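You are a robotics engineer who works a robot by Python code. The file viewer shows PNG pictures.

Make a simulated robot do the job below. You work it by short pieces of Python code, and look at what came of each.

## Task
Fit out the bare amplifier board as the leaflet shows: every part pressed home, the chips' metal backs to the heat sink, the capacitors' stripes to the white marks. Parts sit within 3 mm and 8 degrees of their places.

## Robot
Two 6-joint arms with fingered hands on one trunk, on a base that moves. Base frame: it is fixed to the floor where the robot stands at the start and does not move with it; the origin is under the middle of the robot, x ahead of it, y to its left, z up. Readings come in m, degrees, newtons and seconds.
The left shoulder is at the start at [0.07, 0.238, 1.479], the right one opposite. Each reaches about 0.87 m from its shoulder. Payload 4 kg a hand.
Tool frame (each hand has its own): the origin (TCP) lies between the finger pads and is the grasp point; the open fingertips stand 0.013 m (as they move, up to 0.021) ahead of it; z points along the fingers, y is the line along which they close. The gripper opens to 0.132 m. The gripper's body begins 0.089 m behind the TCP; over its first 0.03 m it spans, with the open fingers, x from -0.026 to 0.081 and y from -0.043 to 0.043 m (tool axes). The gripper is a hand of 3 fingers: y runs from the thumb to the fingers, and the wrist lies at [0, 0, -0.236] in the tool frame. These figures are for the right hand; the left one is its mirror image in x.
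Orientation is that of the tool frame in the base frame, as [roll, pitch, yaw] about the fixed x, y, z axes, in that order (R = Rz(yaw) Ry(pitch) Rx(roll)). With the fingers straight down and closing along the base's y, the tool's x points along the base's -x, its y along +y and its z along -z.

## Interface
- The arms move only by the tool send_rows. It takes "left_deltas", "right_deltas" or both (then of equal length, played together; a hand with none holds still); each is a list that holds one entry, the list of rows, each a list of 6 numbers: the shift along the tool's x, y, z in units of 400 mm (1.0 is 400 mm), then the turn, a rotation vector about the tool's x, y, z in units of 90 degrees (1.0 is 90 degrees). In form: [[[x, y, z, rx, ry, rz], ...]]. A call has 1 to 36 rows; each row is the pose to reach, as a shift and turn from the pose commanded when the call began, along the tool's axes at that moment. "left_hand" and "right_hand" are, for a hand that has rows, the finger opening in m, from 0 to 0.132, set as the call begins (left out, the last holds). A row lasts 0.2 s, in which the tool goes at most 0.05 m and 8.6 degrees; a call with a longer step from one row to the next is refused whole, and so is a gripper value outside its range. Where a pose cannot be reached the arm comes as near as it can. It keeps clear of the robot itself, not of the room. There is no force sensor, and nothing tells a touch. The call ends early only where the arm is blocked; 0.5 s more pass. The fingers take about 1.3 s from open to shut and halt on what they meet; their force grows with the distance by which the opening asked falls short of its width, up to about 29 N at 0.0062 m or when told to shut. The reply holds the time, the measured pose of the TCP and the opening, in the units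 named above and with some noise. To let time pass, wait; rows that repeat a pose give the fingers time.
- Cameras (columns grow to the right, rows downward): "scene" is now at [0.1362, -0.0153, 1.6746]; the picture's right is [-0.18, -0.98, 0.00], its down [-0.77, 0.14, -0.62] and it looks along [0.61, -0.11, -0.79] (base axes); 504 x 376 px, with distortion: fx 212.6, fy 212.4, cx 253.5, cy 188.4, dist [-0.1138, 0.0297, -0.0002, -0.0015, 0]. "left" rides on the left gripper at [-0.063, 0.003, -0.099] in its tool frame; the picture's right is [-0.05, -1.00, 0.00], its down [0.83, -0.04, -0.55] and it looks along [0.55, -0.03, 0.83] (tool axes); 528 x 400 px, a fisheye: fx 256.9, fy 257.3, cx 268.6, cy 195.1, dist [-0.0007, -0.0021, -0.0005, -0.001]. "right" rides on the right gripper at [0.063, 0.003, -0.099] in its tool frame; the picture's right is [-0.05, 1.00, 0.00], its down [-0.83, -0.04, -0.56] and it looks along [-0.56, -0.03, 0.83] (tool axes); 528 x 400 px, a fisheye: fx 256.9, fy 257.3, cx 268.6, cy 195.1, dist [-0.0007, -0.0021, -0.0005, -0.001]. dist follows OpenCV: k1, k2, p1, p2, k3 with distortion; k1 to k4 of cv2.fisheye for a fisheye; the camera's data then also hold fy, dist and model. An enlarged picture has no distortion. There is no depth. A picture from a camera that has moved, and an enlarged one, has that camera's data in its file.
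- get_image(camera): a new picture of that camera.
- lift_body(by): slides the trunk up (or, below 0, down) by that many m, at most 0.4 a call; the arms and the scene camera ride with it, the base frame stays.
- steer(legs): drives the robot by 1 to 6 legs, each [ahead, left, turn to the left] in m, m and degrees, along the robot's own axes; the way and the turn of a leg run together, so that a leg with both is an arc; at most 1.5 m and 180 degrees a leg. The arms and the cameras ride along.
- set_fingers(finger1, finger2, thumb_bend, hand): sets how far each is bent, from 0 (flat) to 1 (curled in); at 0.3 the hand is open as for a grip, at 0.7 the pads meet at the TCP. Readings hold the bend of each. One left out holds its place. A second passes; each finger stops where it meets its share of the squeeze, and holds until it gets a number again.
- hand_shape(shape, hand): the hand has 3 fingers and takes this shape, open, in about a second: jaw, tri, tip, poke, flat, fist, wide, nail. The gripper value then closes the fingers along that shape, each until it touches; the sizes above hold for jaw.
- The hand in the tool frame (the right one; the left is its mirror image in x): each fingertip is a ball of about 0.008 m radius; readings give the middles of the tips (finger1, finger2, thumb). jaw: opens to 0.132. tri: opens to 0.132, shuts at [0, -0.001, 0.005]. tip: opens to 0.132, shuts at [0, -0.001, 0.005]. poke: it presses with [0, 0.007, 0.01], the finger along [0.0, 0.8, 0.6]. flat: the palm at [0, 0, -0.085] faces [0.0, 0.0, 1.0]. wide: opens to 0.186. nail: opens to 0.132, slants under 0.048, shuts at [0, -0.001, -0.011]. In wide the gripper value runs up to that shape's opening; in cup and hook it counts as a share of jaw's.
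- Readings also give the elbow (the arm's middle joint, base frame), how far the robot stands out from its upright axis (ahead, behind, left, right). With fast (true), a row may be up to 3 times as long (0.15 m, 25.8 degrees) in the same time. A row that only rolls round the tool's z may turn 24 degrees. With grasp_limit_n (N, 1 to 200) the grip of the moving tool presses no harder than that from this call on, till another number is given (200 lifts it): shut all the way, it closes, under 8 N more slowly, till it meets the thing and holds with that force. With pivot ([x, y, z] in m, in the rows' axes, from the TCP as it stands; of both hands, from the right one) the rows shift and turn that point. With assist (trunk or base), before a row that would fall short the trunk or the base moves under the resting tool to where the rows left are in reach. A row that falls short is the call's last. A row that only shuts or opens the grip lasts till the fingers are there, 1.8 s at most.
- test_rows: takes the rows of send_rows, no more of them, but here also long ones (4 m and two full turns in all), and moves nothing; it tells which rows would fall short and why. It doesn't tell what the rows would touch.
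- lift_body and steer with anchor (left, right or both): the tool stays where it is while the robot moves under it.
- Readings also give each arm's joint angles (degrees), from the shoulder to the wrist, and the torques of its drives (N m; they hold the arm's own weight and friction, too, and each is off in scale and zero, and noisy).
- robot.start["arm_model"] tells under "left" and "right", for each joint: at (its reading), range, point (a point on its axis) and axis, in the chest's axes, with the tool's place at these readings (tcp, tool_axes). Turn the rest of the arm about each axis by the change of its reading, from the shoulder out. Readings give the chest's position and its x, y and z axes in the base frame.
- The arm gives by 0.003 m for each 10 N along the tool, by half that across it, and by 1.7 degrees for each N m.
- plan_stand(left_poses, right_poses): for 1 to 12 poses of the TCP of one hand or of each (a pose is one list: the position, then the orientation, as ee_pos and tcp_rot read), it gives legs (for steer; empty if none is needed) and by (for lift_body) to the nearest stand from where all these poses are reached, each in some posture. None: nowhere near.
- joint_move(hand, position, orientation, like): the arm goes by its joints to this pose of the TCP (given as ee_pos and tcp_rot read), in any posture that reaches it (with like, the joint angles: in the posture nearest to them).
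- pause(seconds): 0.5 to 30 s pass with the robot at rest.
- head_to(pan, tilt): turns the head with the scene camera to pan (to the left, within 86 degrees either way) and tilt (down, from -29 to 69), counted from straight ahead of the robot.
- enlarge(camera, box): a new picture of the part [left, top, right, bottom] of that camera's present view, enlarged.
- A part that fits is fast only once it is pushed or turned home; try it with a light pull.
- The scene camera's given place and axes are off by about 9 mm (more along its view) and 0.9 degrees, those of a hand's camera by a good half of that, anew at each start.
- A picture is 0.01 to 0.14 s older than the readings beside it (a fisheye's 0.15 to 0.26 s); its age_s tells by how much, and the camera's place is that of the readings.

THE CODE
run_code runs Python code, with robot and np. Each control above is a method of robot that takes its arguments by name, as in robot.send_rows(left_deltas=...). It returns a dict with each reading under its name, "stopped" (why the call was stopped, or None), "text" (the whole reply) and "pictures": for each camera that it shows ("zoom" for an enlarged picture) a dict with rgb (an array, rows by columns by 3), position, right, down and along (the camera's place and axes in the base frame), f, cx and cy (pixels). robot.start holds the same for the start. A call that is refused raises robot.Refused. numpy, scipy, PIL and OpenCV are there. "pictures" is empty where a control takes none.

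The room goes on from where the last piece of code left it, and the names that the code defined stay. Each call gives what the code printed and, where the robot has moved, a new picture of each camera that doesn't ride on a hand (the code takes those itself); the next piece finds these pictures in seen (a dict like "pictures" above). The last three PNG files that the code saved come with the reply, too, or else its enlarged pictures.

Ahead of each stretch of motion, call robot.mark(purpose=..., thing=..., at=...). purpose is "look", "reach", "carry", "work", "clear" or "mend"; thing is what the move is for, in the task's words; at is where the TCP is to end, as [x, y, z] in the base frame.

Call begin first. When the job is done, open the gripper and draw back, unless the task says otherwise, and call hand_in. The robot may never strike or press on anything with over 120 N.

Request:
begin()

```text
The code runs in /workdir/runs/start0.
clock: 0.0
left_ee_pos: [0.5936, 0.1849, 1.1023]
left_tcp_rot: [179.9, -0.2, 179.9]
left_gripper_width: 0.1319
left_shape: jaw
left_bend: [0.3, 0.3, 0.3]
left_fingertips: [[-0.0118, 0.0744, 0.0053], [0.0126, 0.074, 0.0047], [0.0001, -0.075, 0.0044]]
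left_joint angles: [37.6, -7.0, 0.0, 75.3, -6.0, -112.8, 91.9]
left_joint torques: [16.36, -3.11, -1.47, 6.16, 0.15, 0.06, -0.13]
left_elbow: [0.2882, 0.2031, 1.2466]
right_ee_pos: [0.4198, -0.2517, 1.0271]
right_tcp_rot: [180.0, -0.2, 179.9]
right_gripper_width: 0.1317
right_shape: jaw
right_bend: [0.3, 0.3, 0.3]
right_fingertips: [[0.0114, 0.0741, 0.0046], [-0.0117, 0.0732, 0.0043], [-0.0002, -0.0752, 0.0037]]
right_joint angles: [3.2, 3.4, 0.0, 111.3, 3.7, -114.4, -88.7]
right_joint torques: [5.82, 1.1, 0.2, 5.47, 0.08, -0.07, 0.04]
right_elbow: [0.1185, -0.2533, 1.1578]
trunk travel left (down, up): [-0.925, 0.015]
robot x, y, heading: [-0.0003, 0.0012, -0.0]
stands out: [0.68, 0.235, 0.298, 0.337]
chest position: [0.0029, 0.0005, 1.4778]
chest axes: [[1.0, 0.0, -0.0026], [0.0, 1.0, 0.0002], [0.0026, -0.0002, 1.0]]
head pan, tilt: [-10.4, 51.8]
at 0 s; pictures: scene
```

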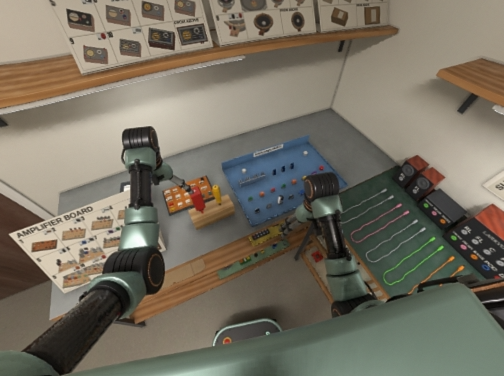

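```python
from PIL import Image
import cv2, json
print(robot.start.keys())
print(robot.start['arm_model'])
def save(p,name,s=1):
    im=Image.fromarray(np.asarray(p['rgb']).astype(np.uint8))
    if s!=1: im=im.resize((int(im.width*s),int(im.height*s)),Image.LANCZOS)
    im.save(name)
r=robot.enlarge(camera='scene',box=[0,180,170,310]); print(r['text']); save(r['pictures']['zoom'],'a.png')
r=robot.enlarge(camera='scene',box=[200,130,350,290]); save(r['pictures']['zoom'],'b.png')
print({k:v for k,v in r['pictures']['zoom'].items() if k!='rgb'})
L=robot.get_image(camera='left'); R=robot.get_image(camera='right')
print({k:v for k,v in L['pictures']['left'].items() if k!='rgb'})
Image.fromarray(np.hstack([L['pictures']['left']['rgb'],R['pictures']['right']['rgb']])).resize((2112,800),Image.LANCZOS).save('c.png')
```

```text
dict_keys(['stopped', 'text', 'clock', 'left_ee_pos', 'left_tcp_rot', 'left_gripper_width', 'left_shape', 'left_bend', 'left_fingertips', 'left_joint angles', 'left_joint torques', 'left_elbow', 'right_ee_pos', 'right_tcp_rot', 'right_gripper_width', 'right_shape', 'right_bend', 'right_fingertips', 'right_joint angles', 'right_joint torques', 'right_elbow', 'trunk travel left (down, up)', 'robot x, y, heading', 'stands out', 'chest position', 'chest axes', 'head pan, tilt', 'pictures', 'arm_model'])
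{'left': {'at': [37.58, -6.98, 0.0, 75.26, -6.0, -112.84, 91.93], 'range': [[-66.0, 170.0], [-23.0, 147.0], [0.0, 0.0], [2.0, 144.0], [-164.0, 164.0], [-115.0, 115.0], [-172.0, 172.0]], 'point': [[0.0662, 0.1682, 0.0006], [0.0662, 0.238, 0.0006], [0.1246, 0.2263, -0.0749], [0.2845, 0.199, -0.2328], [0.3889, 0.1924, -0.2206], [0.5861, 0.1858, -0.1365], [0.5864, 0.1858, -0.1915]], 'axis': [[0.0, -1.0, 0.0002], [0.7909, 0.0001, 0.6119], [0.0, 0.0, 0.0], [-0.0743, -0.9926, 0.0963], [-0.9195, 0.0308, -0.392], [-0.0336, -0.9994, 0.0002], [-0.0042, 0.0003, 1.0]], 'slides': [False, False, False, False, False, False, False], 'tcp': [0.5871, 0.1857, -0.3729], 'tool_axes': [[-1.0, -0.0002, -0.0042], [-0.0002, 1.0, -0.0003], [0.0042, -0.0003, -1.0]]}, 'right': {'at': [3.21, 3.36, 0.0, 111.32, 3.68, -114.4, -88.66], 'range': [[-66.0, 170.0], [-23.0, 147.0], [0.0, 0.0], [2.0, 144.0], [-164.0, 164.0], [-115.0, 115.0], [-172.0, 172.0]], 'point': [[0.0662, -0.1675, 0.0006], [0.0662, -0.2373, 0.0007], [0.0718, -0.243, -0.0952], [0.1148, -0.2562, -0.317], [0.219, -0.2557, -0.3021], [0.414, -0.2511, -0.2126], [0.4142, -0.2511, -0.2676]], 'axis': [[0.0, -1.0, 0.0002], [-0.9983, 0.0, -0.0586], [0.0, 0.0, 0.0], [-0.0034, -0.9983, 0.0588], [0.9087, 0.0214, 0.4169], [0.0234, -0.9997, 0.0004], [0.0042, -0.0003, -1.0]], 'slides': [False, False, False, False, False, False, False], 'tcp': [0.415, -0.2512, -0.449], 'tool_axes': [[-1.0, 0.0, -0.0042], [0.0, 1.0, -0.0003], [0.0042, -0.0003, -1.0]]}}
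2.55 times; it has an f, cx and cy of its own
{'position': array([ 0.1362, -0.0153,  1.6746]), 'right': array([-1.798e-01, -9.837e-01,  2.000e-04]), 'down': array([-0.7746,  0.1414, -0.6165]), 'along': array([ 0.6064, -0.111 , -0.7874]), 'f': 478.1, 'cx': 199.6, 'cy': 135.7, 'age_s': 0.103}
{'position': array([0.6564, 0.1892, 1.2024]), 'right': array([ 5.110e-02, -9.987e-01,  1.000e-04]), 'down': array([-0.8309, -0.0425,  0.5548]), 'along': array([-0.5541, -0.0284, -0.832 ]), 'f': 256.9, 'cx': 268.6, 'cy': 195.1, 'fy': 257.3, 'dist': array([-0.0007, -0.0021, -0.0005, -0.001 ]), 'model': 'fisheye', 'age_s': 0.227}
at 0 s; pictures: a.png, b.png
```

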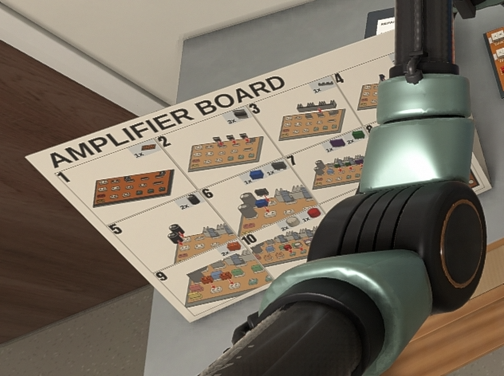

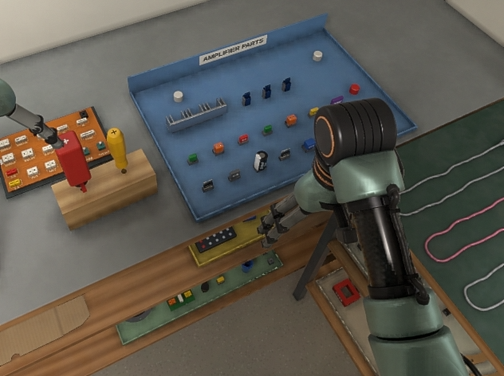

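View /workdir/runs/start0/c.png

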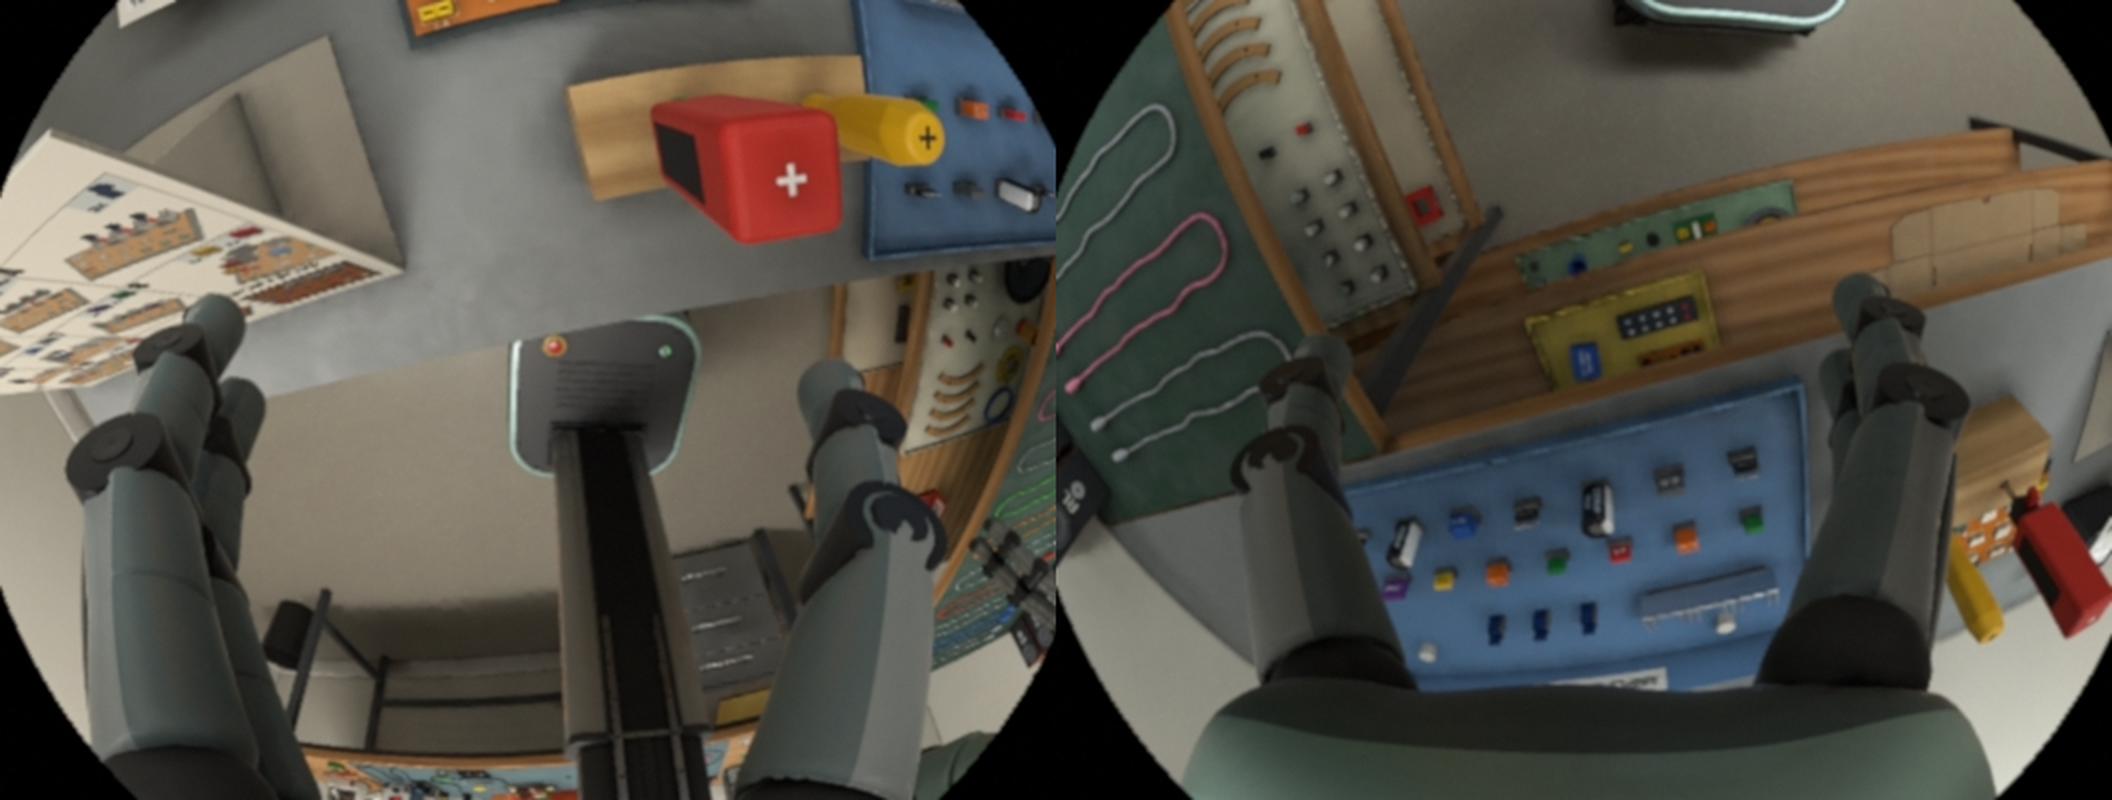

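```python
def zoom(cam,box,name=None,s=1):
    r=robot.enlarge(camera=cam,box=[float(b) for b in box]); p=r['pictures']['zoom']
    if name: save(p,name,s)
    return p
a=zoom('scene',[5,200,89,263],'a.png',2)
a=zoom('scene',[40,235,124,298],'b.png',2)
a=zoom('scene',[60,195,144,258],'c.png',2)
```

```text
at 0 s; pictures: a.png, b.png, c.png
```

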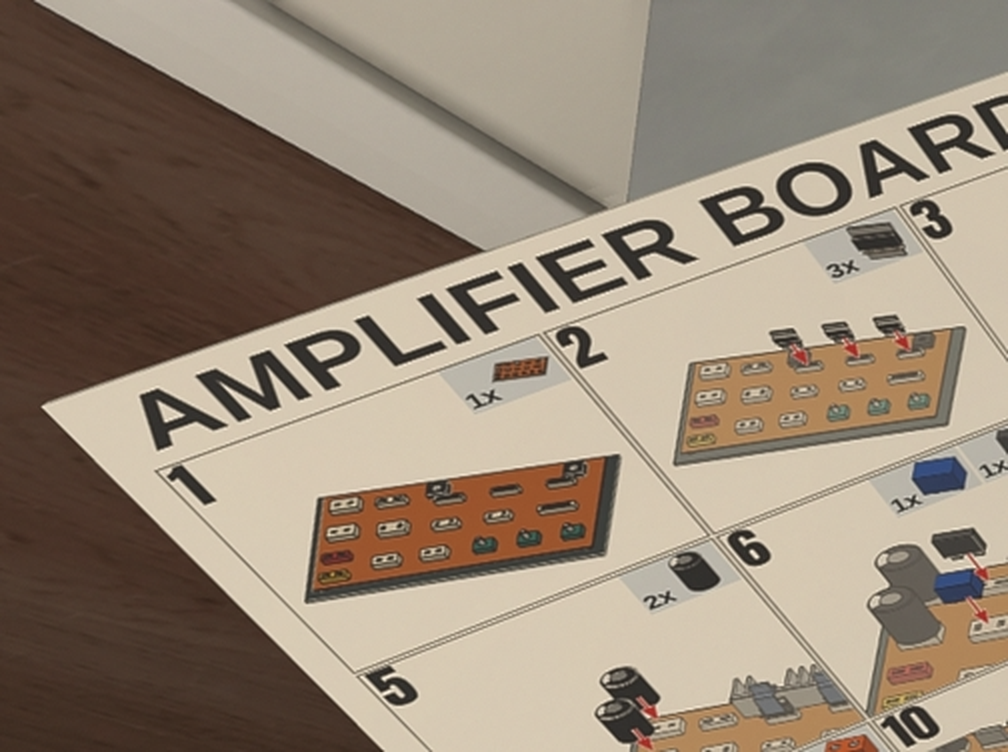

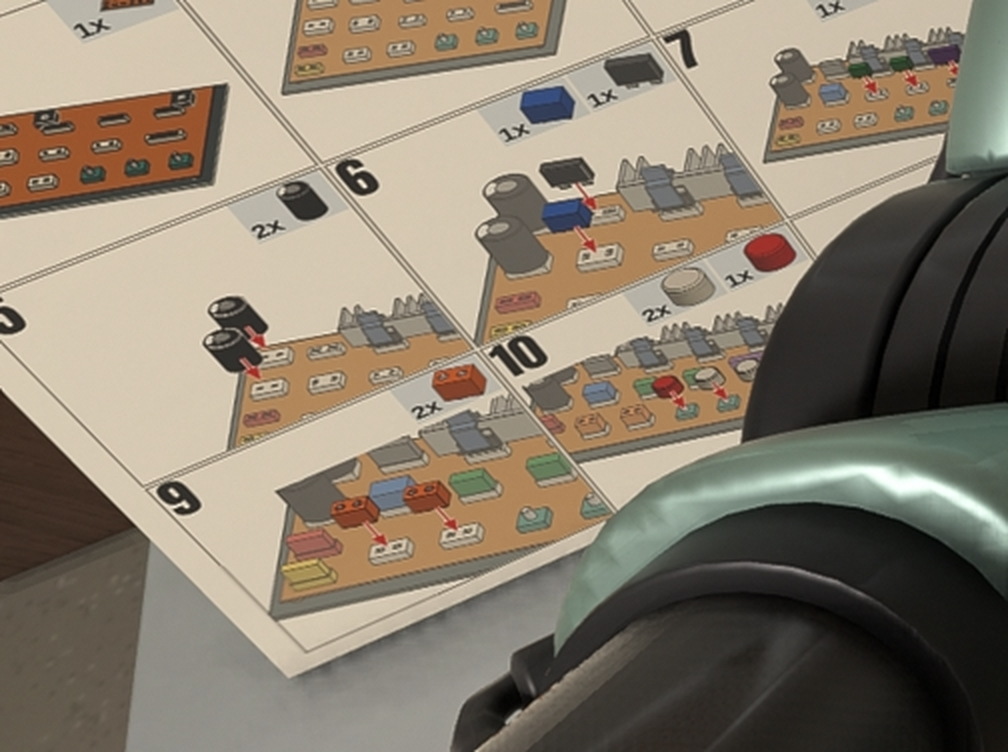

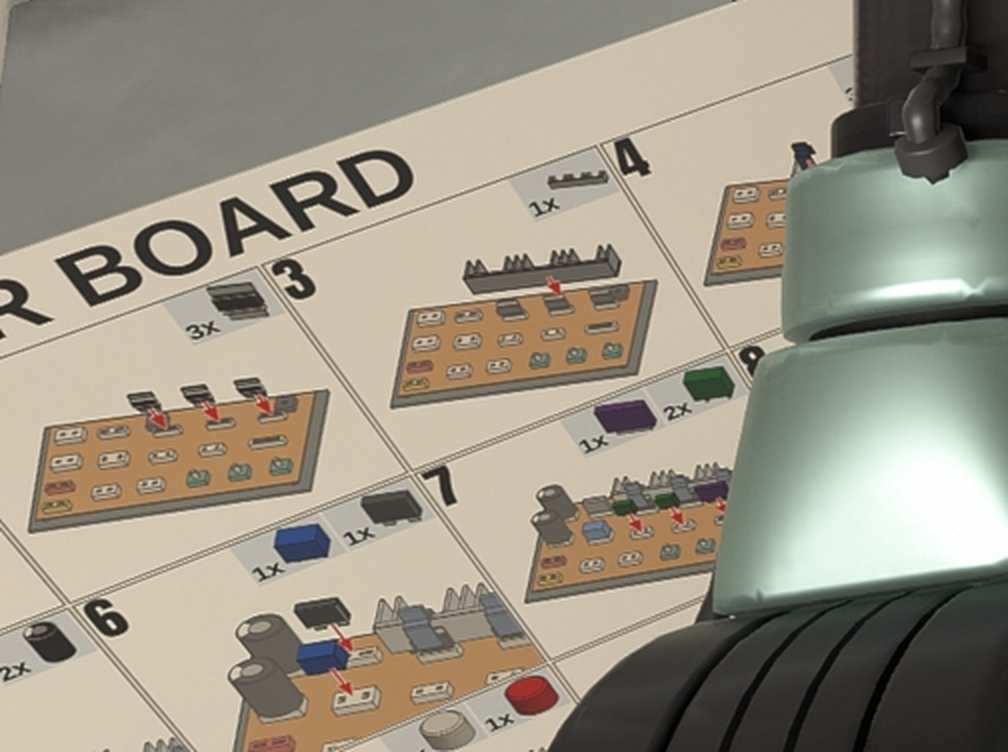

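```python
a=zoom('scene',[150,165,234,228],'a.png',2)
a=zoom('scene',[220,150,304,213],'b.png',2)
a=zoom('scene',[255,160,339,223],'c.png',2)
```

```text
at 0 s; pictures: a.png, b.png, c.png
```

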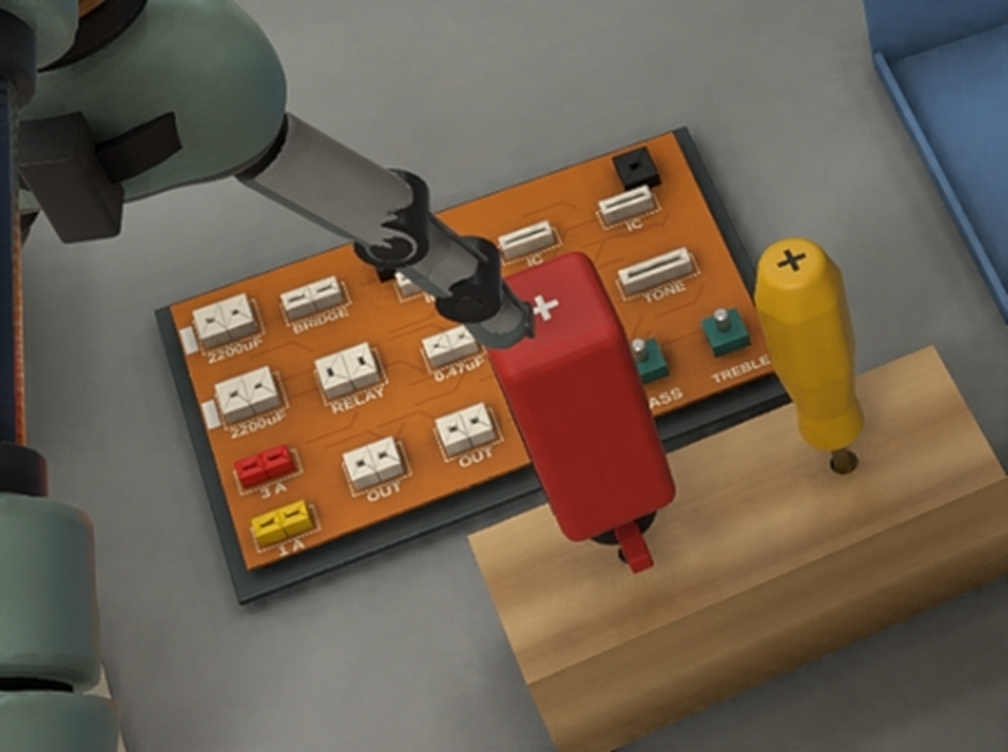

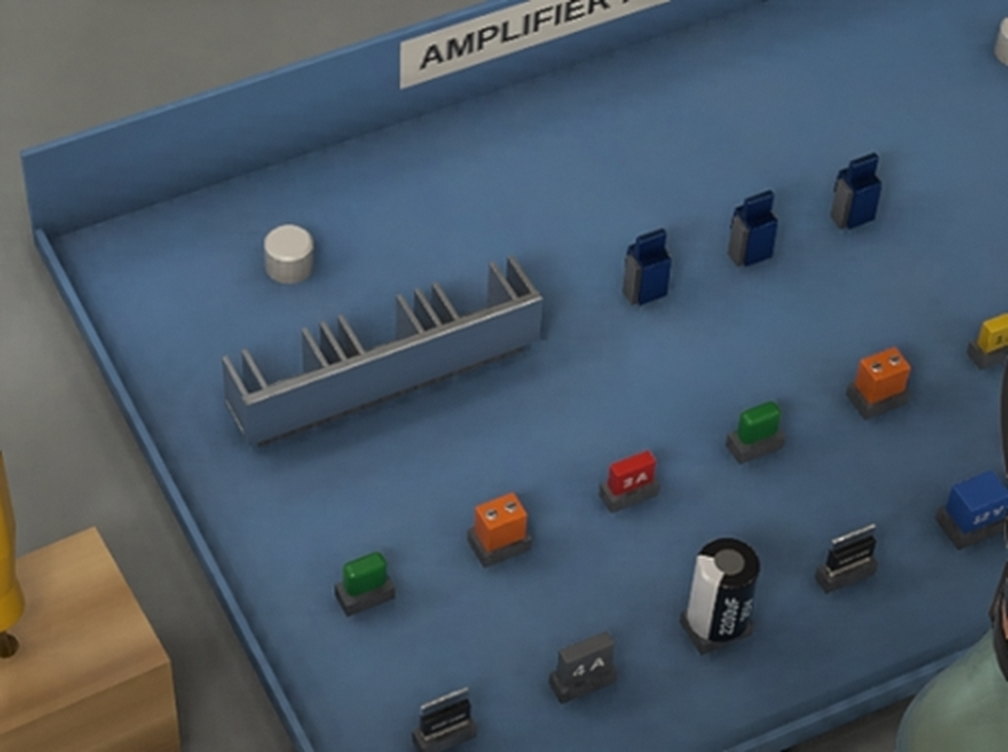

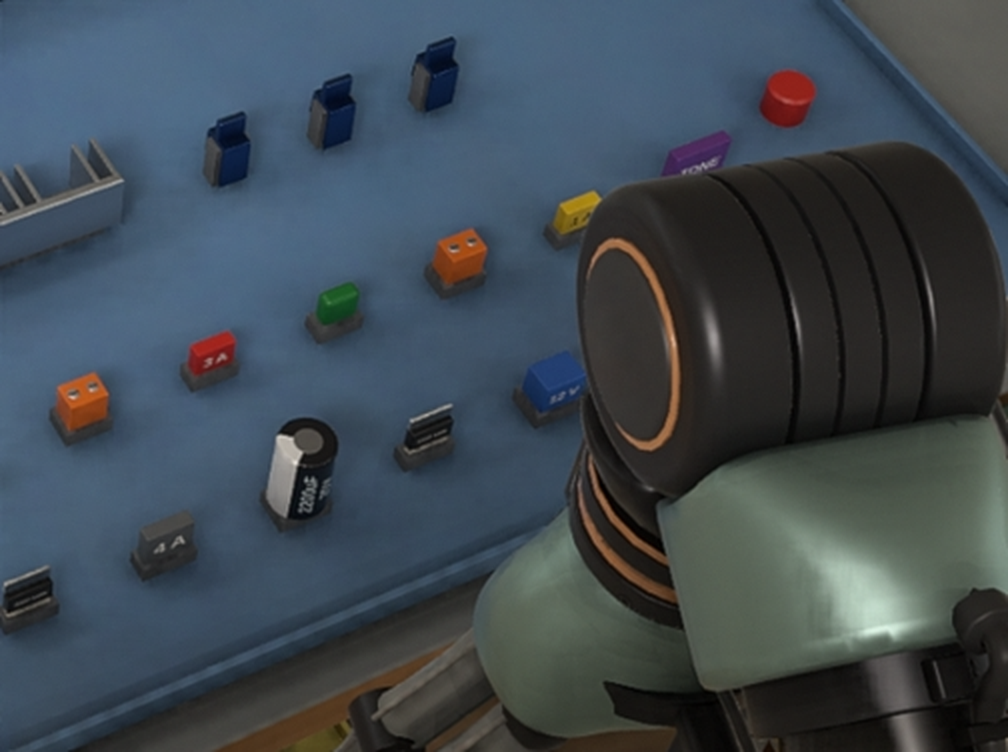

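```python
a=zoom('left',[0,60,200,210],'a.png',2)
a=zoom('right',[130,190,270,340],'b.png',2)
a=zoom('right',[240,190,400,340],'c.png',2)
```

```text
at 0 s; pictures: a.png, b.png, c.png
```

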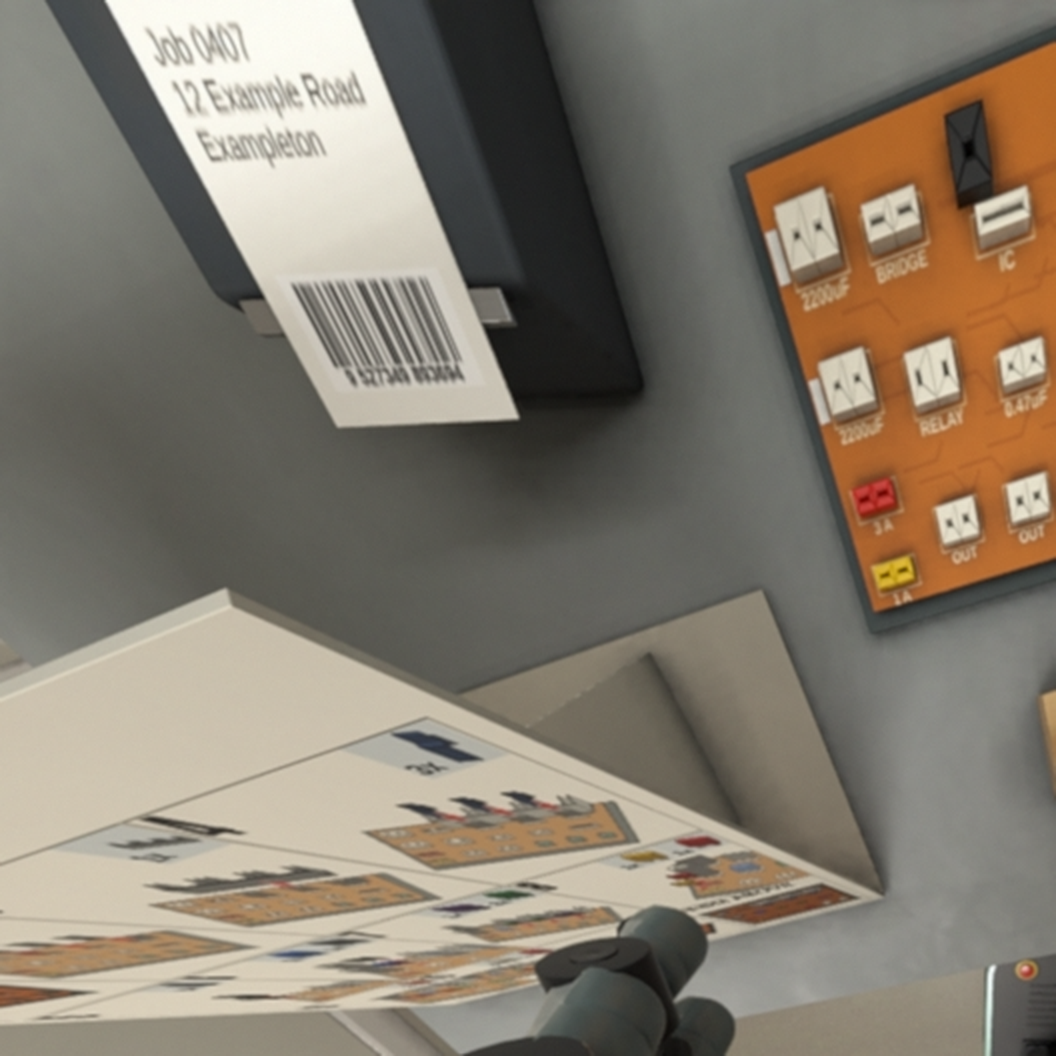

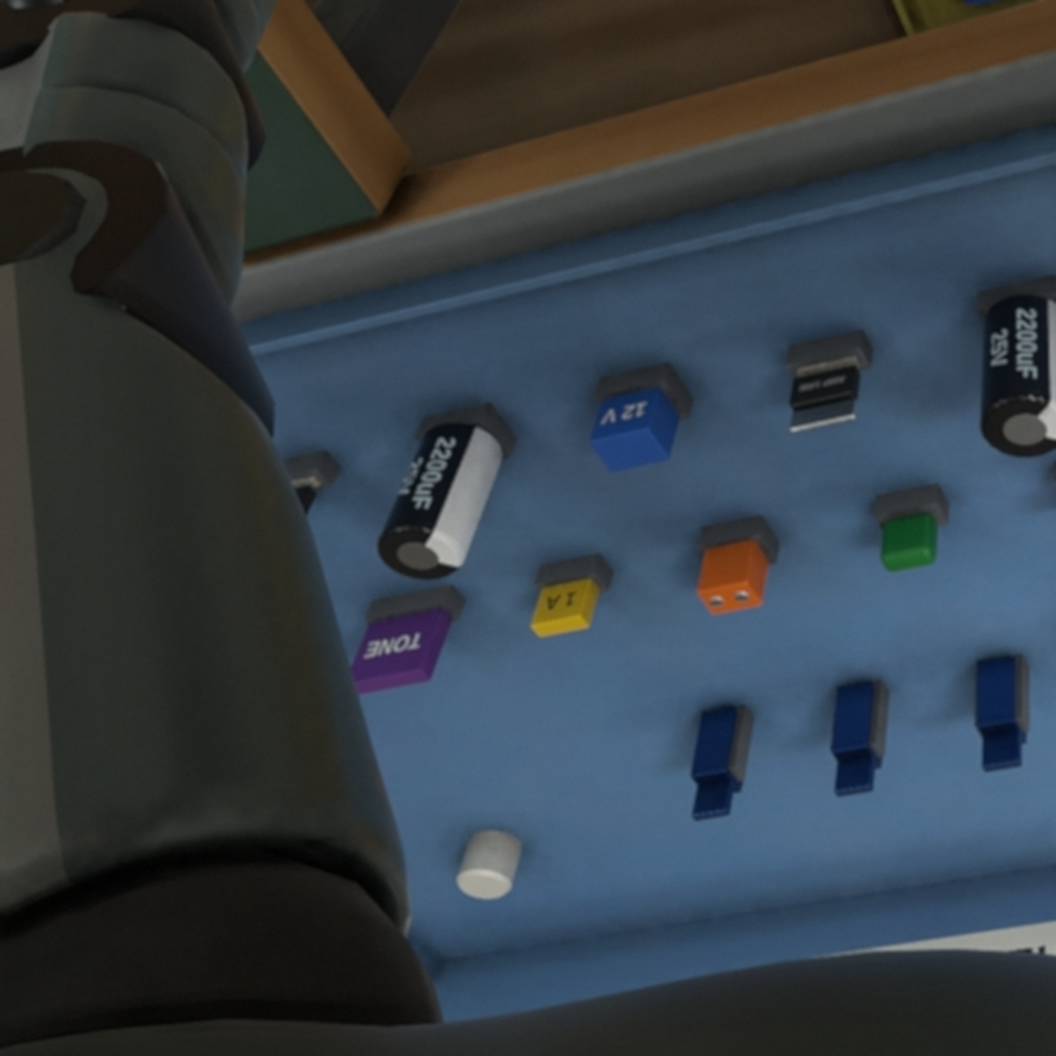

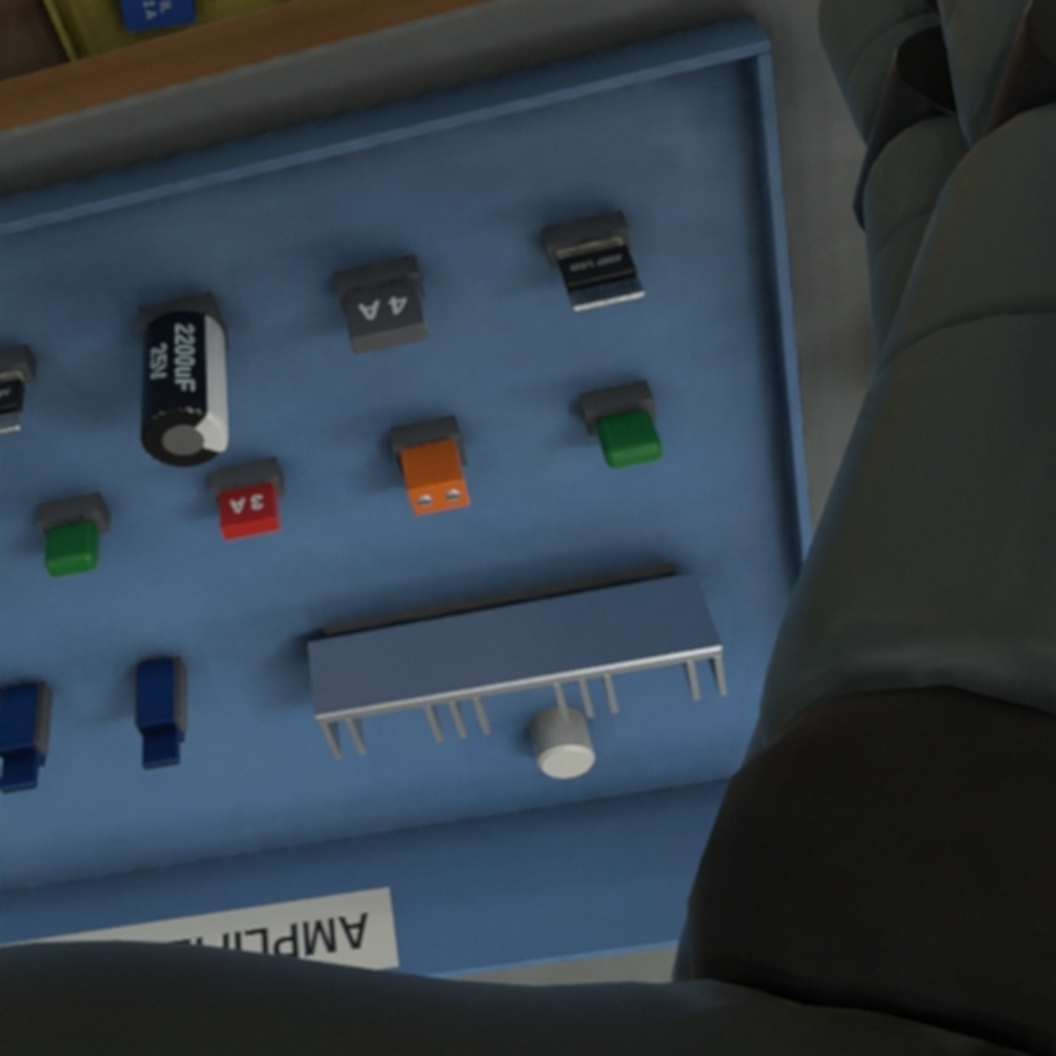

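```python
import pickle
from scipy.spatial.transform import Rotation as Rot
from scipy.optimize import least_squares
np.set_printoptions(precision=4,suppress=True,linewidth=160)
P={}
def zoom(cam,box,name,s=2):
    r=robot.enlarge(camera=cam,box=[float(b) for b in box]); p=dict(r['pictures']['zoom'])
    p['cam']=cam; p['s']=s; p['r']={k:v for k,v in r.items() if k not in('pictures','text')}
    P[name]=p; save(p,name+'.png',s); return p
def ray(name,u,v):
    p=P[name]; s=p['s']; u=(u+.5)/s-.5; v=(v+.5)/s-.5
    d=np.array(p['right'])*(u-p['cx'])/p['f']+np.array(p['down'])*(v-p['cy'])/p.get('fy',p['f'])+np.array(p['along'])
    return np.array(p['position']),d/np.linalg.norm(d)
def tri(rays):
    A=np.zeros((3,3));b=np.zeros(3)
    for o,d in rays:
        M=np.eye(3)-np.outer(d,d);A+=M;b+=M@o
    X=np.linalg.solve(A,b)
    return X,[round(float(np.linalg.norm(np.cross(X-o,d))),4) for o,d in rays]
def onz(r,z):
    o,d=r; return o+d*(z-o[2])/d[2]
zoom('scene',[150,165,234,228],'s_board');zoom('scene',[220,150,304,213],'s_t1');zoom('scene',[255,160,339,223],'s_t2')
zoom('left',[0,60,200,210],'l0');zoom('right',[130,190,270,340],'r1');zoom('right',[240,190,400,340],'r2')
print(P['r2']['r'].keys()); print({k:v for k,v in P['r2'].items() if k not in('rgb','r')})
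for n,a,b in [('knob top',('s_t1',288,241),('r2',565,760)),('cap top',('s_t1',729,561),('r2',182,438)),('orange',('s_t1',501,509),('r2',439,497)),
 ('green',('s_t1',364,561),('r2',632,450)),('sinkL',('s_t1',246,402),('r2',722,650)),('sinkR',('s_t1',542,297),('r2',316,719)),('traycorner',('s_t1',52,238),('r2',780,770)),
 ('board BL',('s_board',171,306),('l0',746,173)),('board FL',('s_board',248,569),('l0',875,612)),('plate FL',('s_board',241,603),('l0',873,632)),('yellow',('s_board',282,521),('l0',894,573))]:
    print(n,*tri([ray(*a),ray(*b)]))
zoom('left',[270,0,520,180],'l1');zoom('scene',[160,170,260,245],'s_tools');zoom('right',[430,190,528,340],'r3')
```

```text
dict_keys(['stopped', '2.68 times; it has an f, cx and cy of its own'])
{'position': array([ 0.3581, -0.2495,  1.1261]), 'right': array([ 0.0514,  0.9987, -0.    ]), 'down': array([ 0.8312, -0.0428,  0.5542]), 'along': array([ 0.5534, -0.0285, -0.8324]), 'f': 688.5, 'cx': 86.3, 'cy': 28.5, 'age_s': 0.217, 'cam': 'right', 's': 2}
knob top [ 0.9518 -0.1095  0.7972] [0.0, 0.0]
cap top [ 0.7259 -0.2651  0.8068] [0.0004, 0.0004]
orange [ 0.7749 -0.1751  0.7981] [0.0019, 0.0019]
green [ 0.7537 -0.1099  0.8004] [0.0044, 0.0044]
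sinkL [ 0.8319 -0.0725  0.8257] [0.0019, 0.0019]
sinkR [ 0.8799 -0.2181  0.8164] [0.0019, 0.0019]
traycorner [ 0.9941 -0.0007  0.7789] [0.0028, 0.0028]
board BL [0.8188 0.3013 0.872 ] [0.0016, 0.0016]
board FL [0.6913 0.267  0.8618] [0.0007, 0.0007]
plate FL [0.6832 0.2718 0.8515] [0.0011, 0.0011]
yellow [0.7072 0.2537 0.8675] [0.0004, 0.0004]
at 0 s; pictures: l1.png, s_tools.png, r3.png
```

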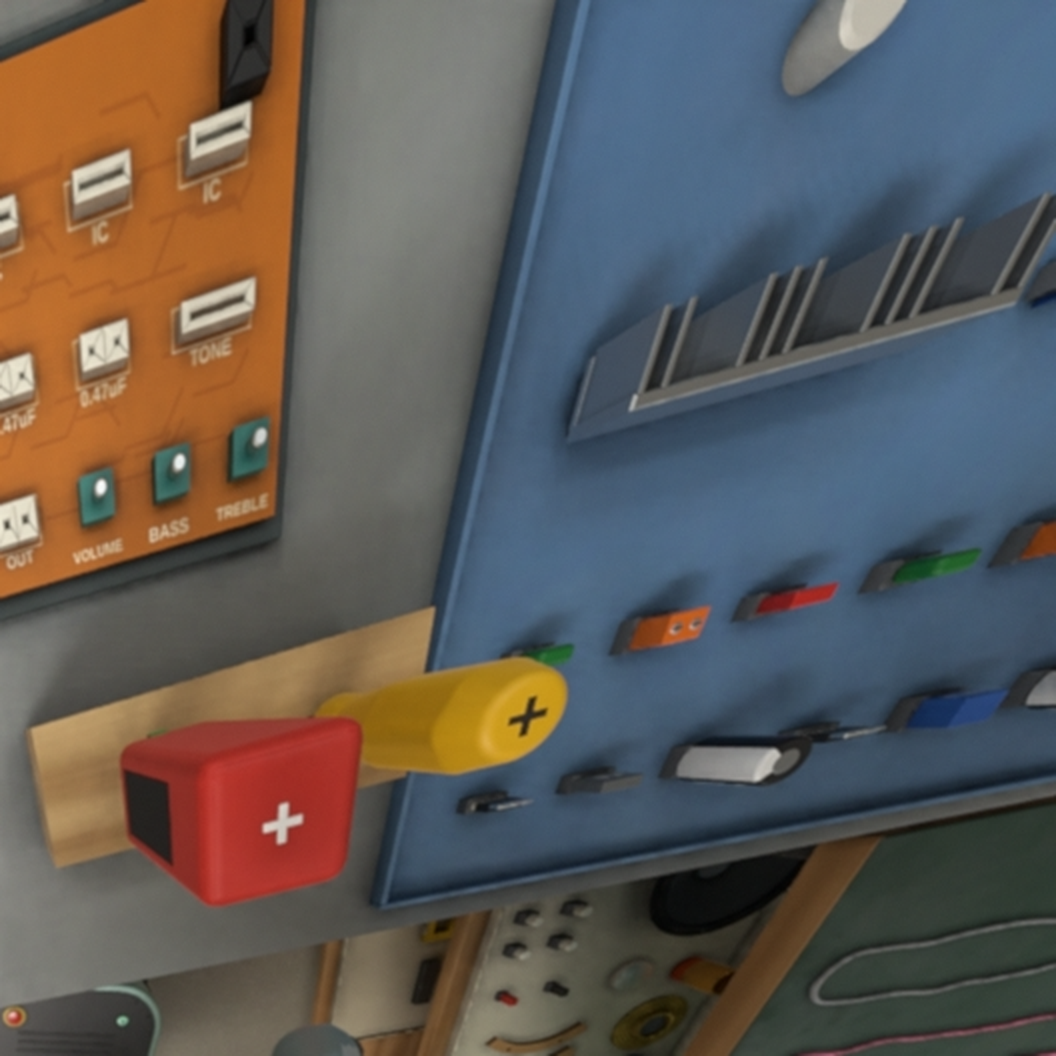

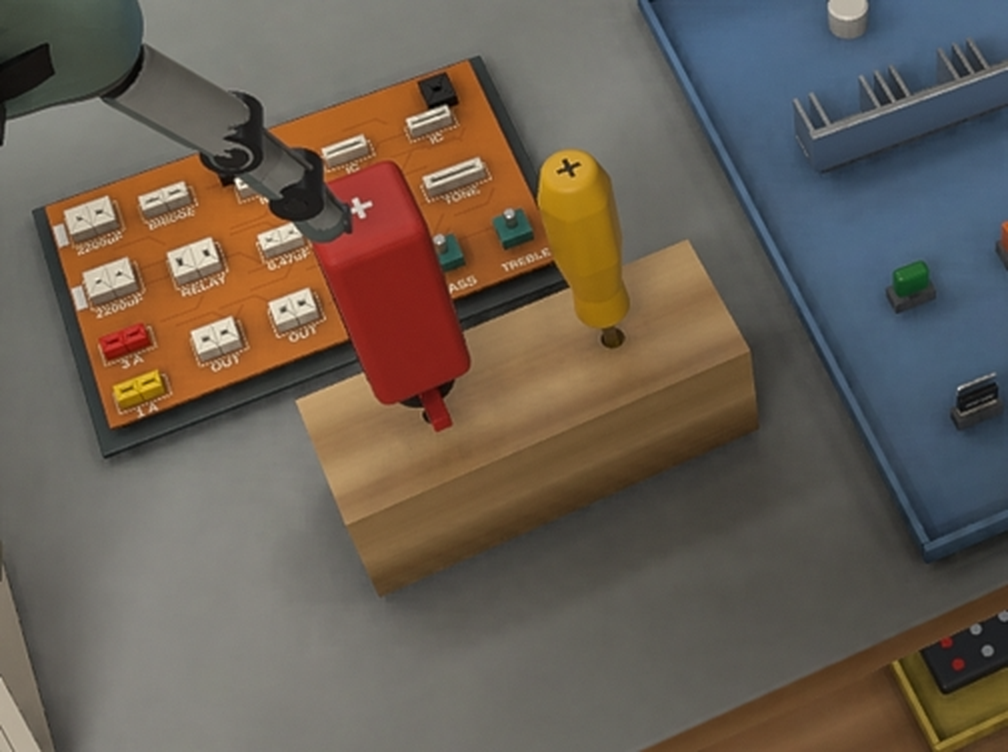

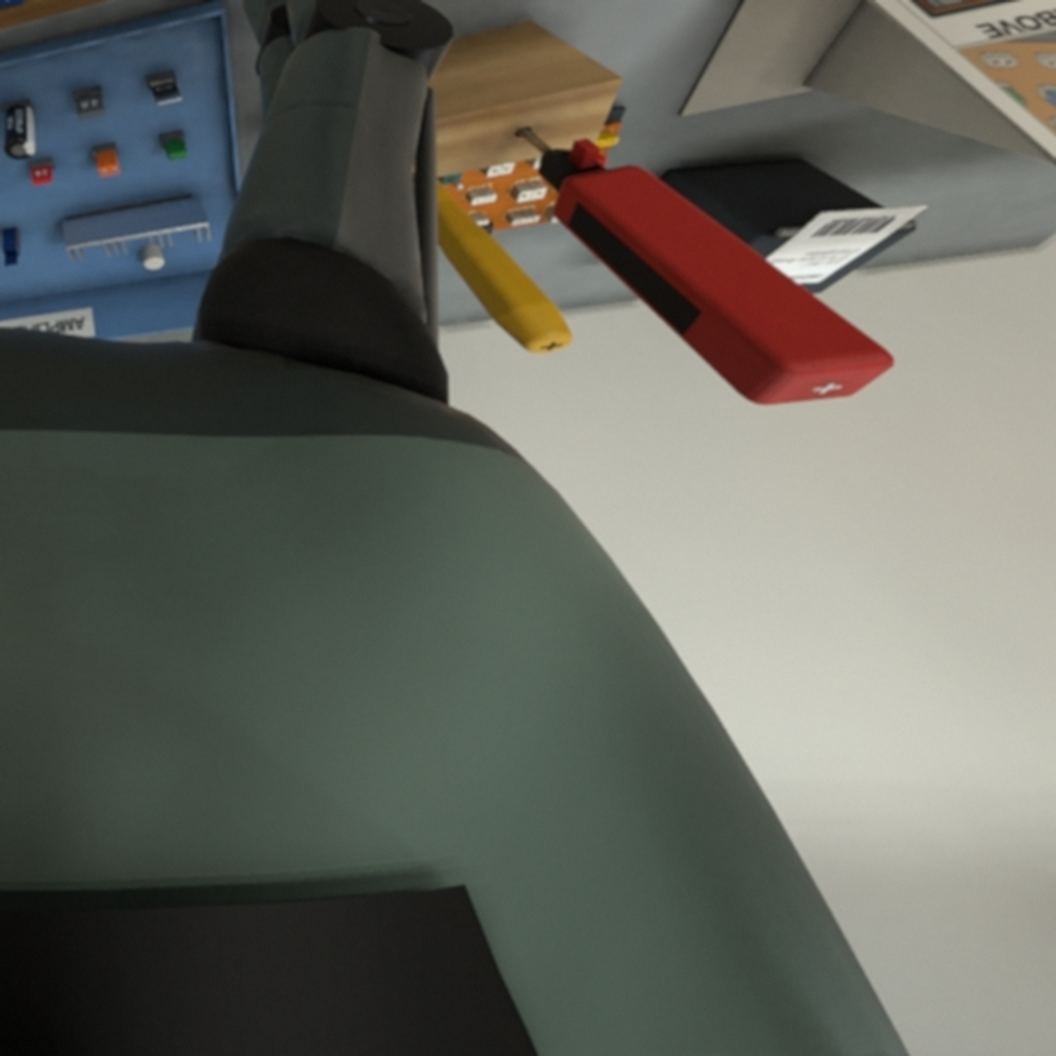

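```python
for n,*obs in [('cap top',('s_t1',729,561),('r2',182,438),('l1',788,760)),('orange',('s_t1',501,509),('r2',439,497),('l1',686,626)),
 ('sinkL',('s_t1',246,402),('r2',722,650),('l1',635,407)),('sinkR',('s_t1',542,297),('r2',316,719),('l1',1020,302)),
 ('red top',('s_tools',361,208),('l1',282,823),('r3',827,388)),('yel top',('s_tools',569,168),('l1',528,716),('r3',551,346)),
 ('block BL',('s_tools',297,401),('l1',30,730)),('block FL',('s_tools',346,523),('l1',56,866),('r3',620,78)),('block BR',('s_tools',689,241),('l1',434,606)),
 ('treble',('s_board',721,316),('l1',260,437)),('IC3',('s_board',626,202),('l1',220,131)),('tray FL',('s_tools',927,553),('l1',382,901),('r2',762,50))]:
    print(n,*tri([ray(*a) for a in obs]), tri([ray(*a) for a in obs if a[0][0]!='s'])[0] if len(obs)>2 else '')
st=robot.start
print(st['text'])
```

```text
cap top [ 0.668  -0.2552  0.8721] [0.0153, 0.0134, 0.006] [ 0.6627 -0.2647  0.8671]
orange [ 0.7266 -0.1768  0.8473] [0.0154, 0.012, 0.0066] [ 0.7213 -0.1854  0.8422]
sinkL [ 0.7941 -0.0813  0.8584] [0.0142, 0.0102, 0.0073] [ 0.7896 -0.089   0.854 ]
sinkR [ 0.8274 -0.2162  0.8598] [0.0153, 0.0117, 0.0071] [ 0.8235 -0.2248  0.8552]
red top [0.6424 0.1098 1.0431] [0.0087, 0.0064, 0.0077] [0.637  0.1015 1.0373]
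yel top [0.6721 0.0312 1.0136] [0.01, 0.0074, 0.009] [0.6668 0.0215 1.0089]
block BL [0.6573 0.1727 0.9105] [0.0004, 0.0004] 
block FL [0.5964 0.1509 0.8849] [0.0118, 0.0075, 0.009] [0.5908 0.1468 0.8787]
block BR [ 0.7127 -0.0028  0.909 ] [0.0011, 0.0011] 
treble [0.7672 0.0813 0.8784] [0.0009, 0.0009] 
IC3 [0.8384 0.1183 0.8737] [0.0014, 0.0014] 
tray FL [ 0.5689 -0.0986  0.8301] [0.0125, 0.0052, 0.01] [ 0.5635 -0.1064  0.826 ]
clock: 0.0
left_ee_pos: [0.5936, 0.1849, 1.1023]
left_tcp_rot: [179.9, -0.2, 179.9]
left_gripper_width: 0.1319
left_shape: jaw
left_bend: [0.3, 0.3, 0.3]
left_fingertips: [[-0.0118, 0.0744, 0.0053], [0.0126, 0.074, 0.0047], [0.0001, -0.075, 0.0044]]
left_joint angles: [37.6, -7.0, 0.0, 75.3, -6.0, -112.8, 91.9]
left_joint torques: [16.36, -3.11, -1.47, 6.16, 0.15, 0.06, -0.13]
left_elbow: [0.2882, 0.2031, 1.2466]
right_ee_pos: [0.4198, -0.2517, 1.0271]
right_tcp_rot: [180.0, -0.2, 179.9]
right_gripper_width: 0.1317
right_shape: jaw
right_bend: [0.3, 0.3, 0.3]
right_fingertips: [[0.0114, 0.0741, 0.0046], [-0.0117, 0.0732, 0.0043], [-0.0002, -0.0752, 0.0037]]
right_joint angles: [3.2, 3.4, 0.0, 111.3, 3.7, -114.4, -88.7]
right_joint torques: [5.82, 1.1, 0.2, 5.47, 0.08, -0.07, 0.04]
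right_elbow: [0.1185, -0.2533, 1.1578]
trunk travel left (down, up): [-0.925, 0.015]
robot x, y, heading: [-0.0003, 0.0012, -0.0]
stands out: [0.68, 0.235, 0.298, 0.337]
chest position: [0.0029, 0.0005, 1.4778]
chest axes: [[1.0, 0.0, -0.0026], [0.0, 1.0, 0.0002], [0.0026, -0.0002, 1.0]]
head pan, tilt: [-10.4, 51.8]
at 0 s; pictures: none, as the robot has not moved
```

```python
zoom('scene',[90,190,400,376],'s_low',3);zoom('right',[60,0,520,260],'r_low',2);zoom('left',[130,90,500,330],'l_low',2)
```

```text
at 0 s; pictures: s_low.png, r_low.png, l_low.png
```

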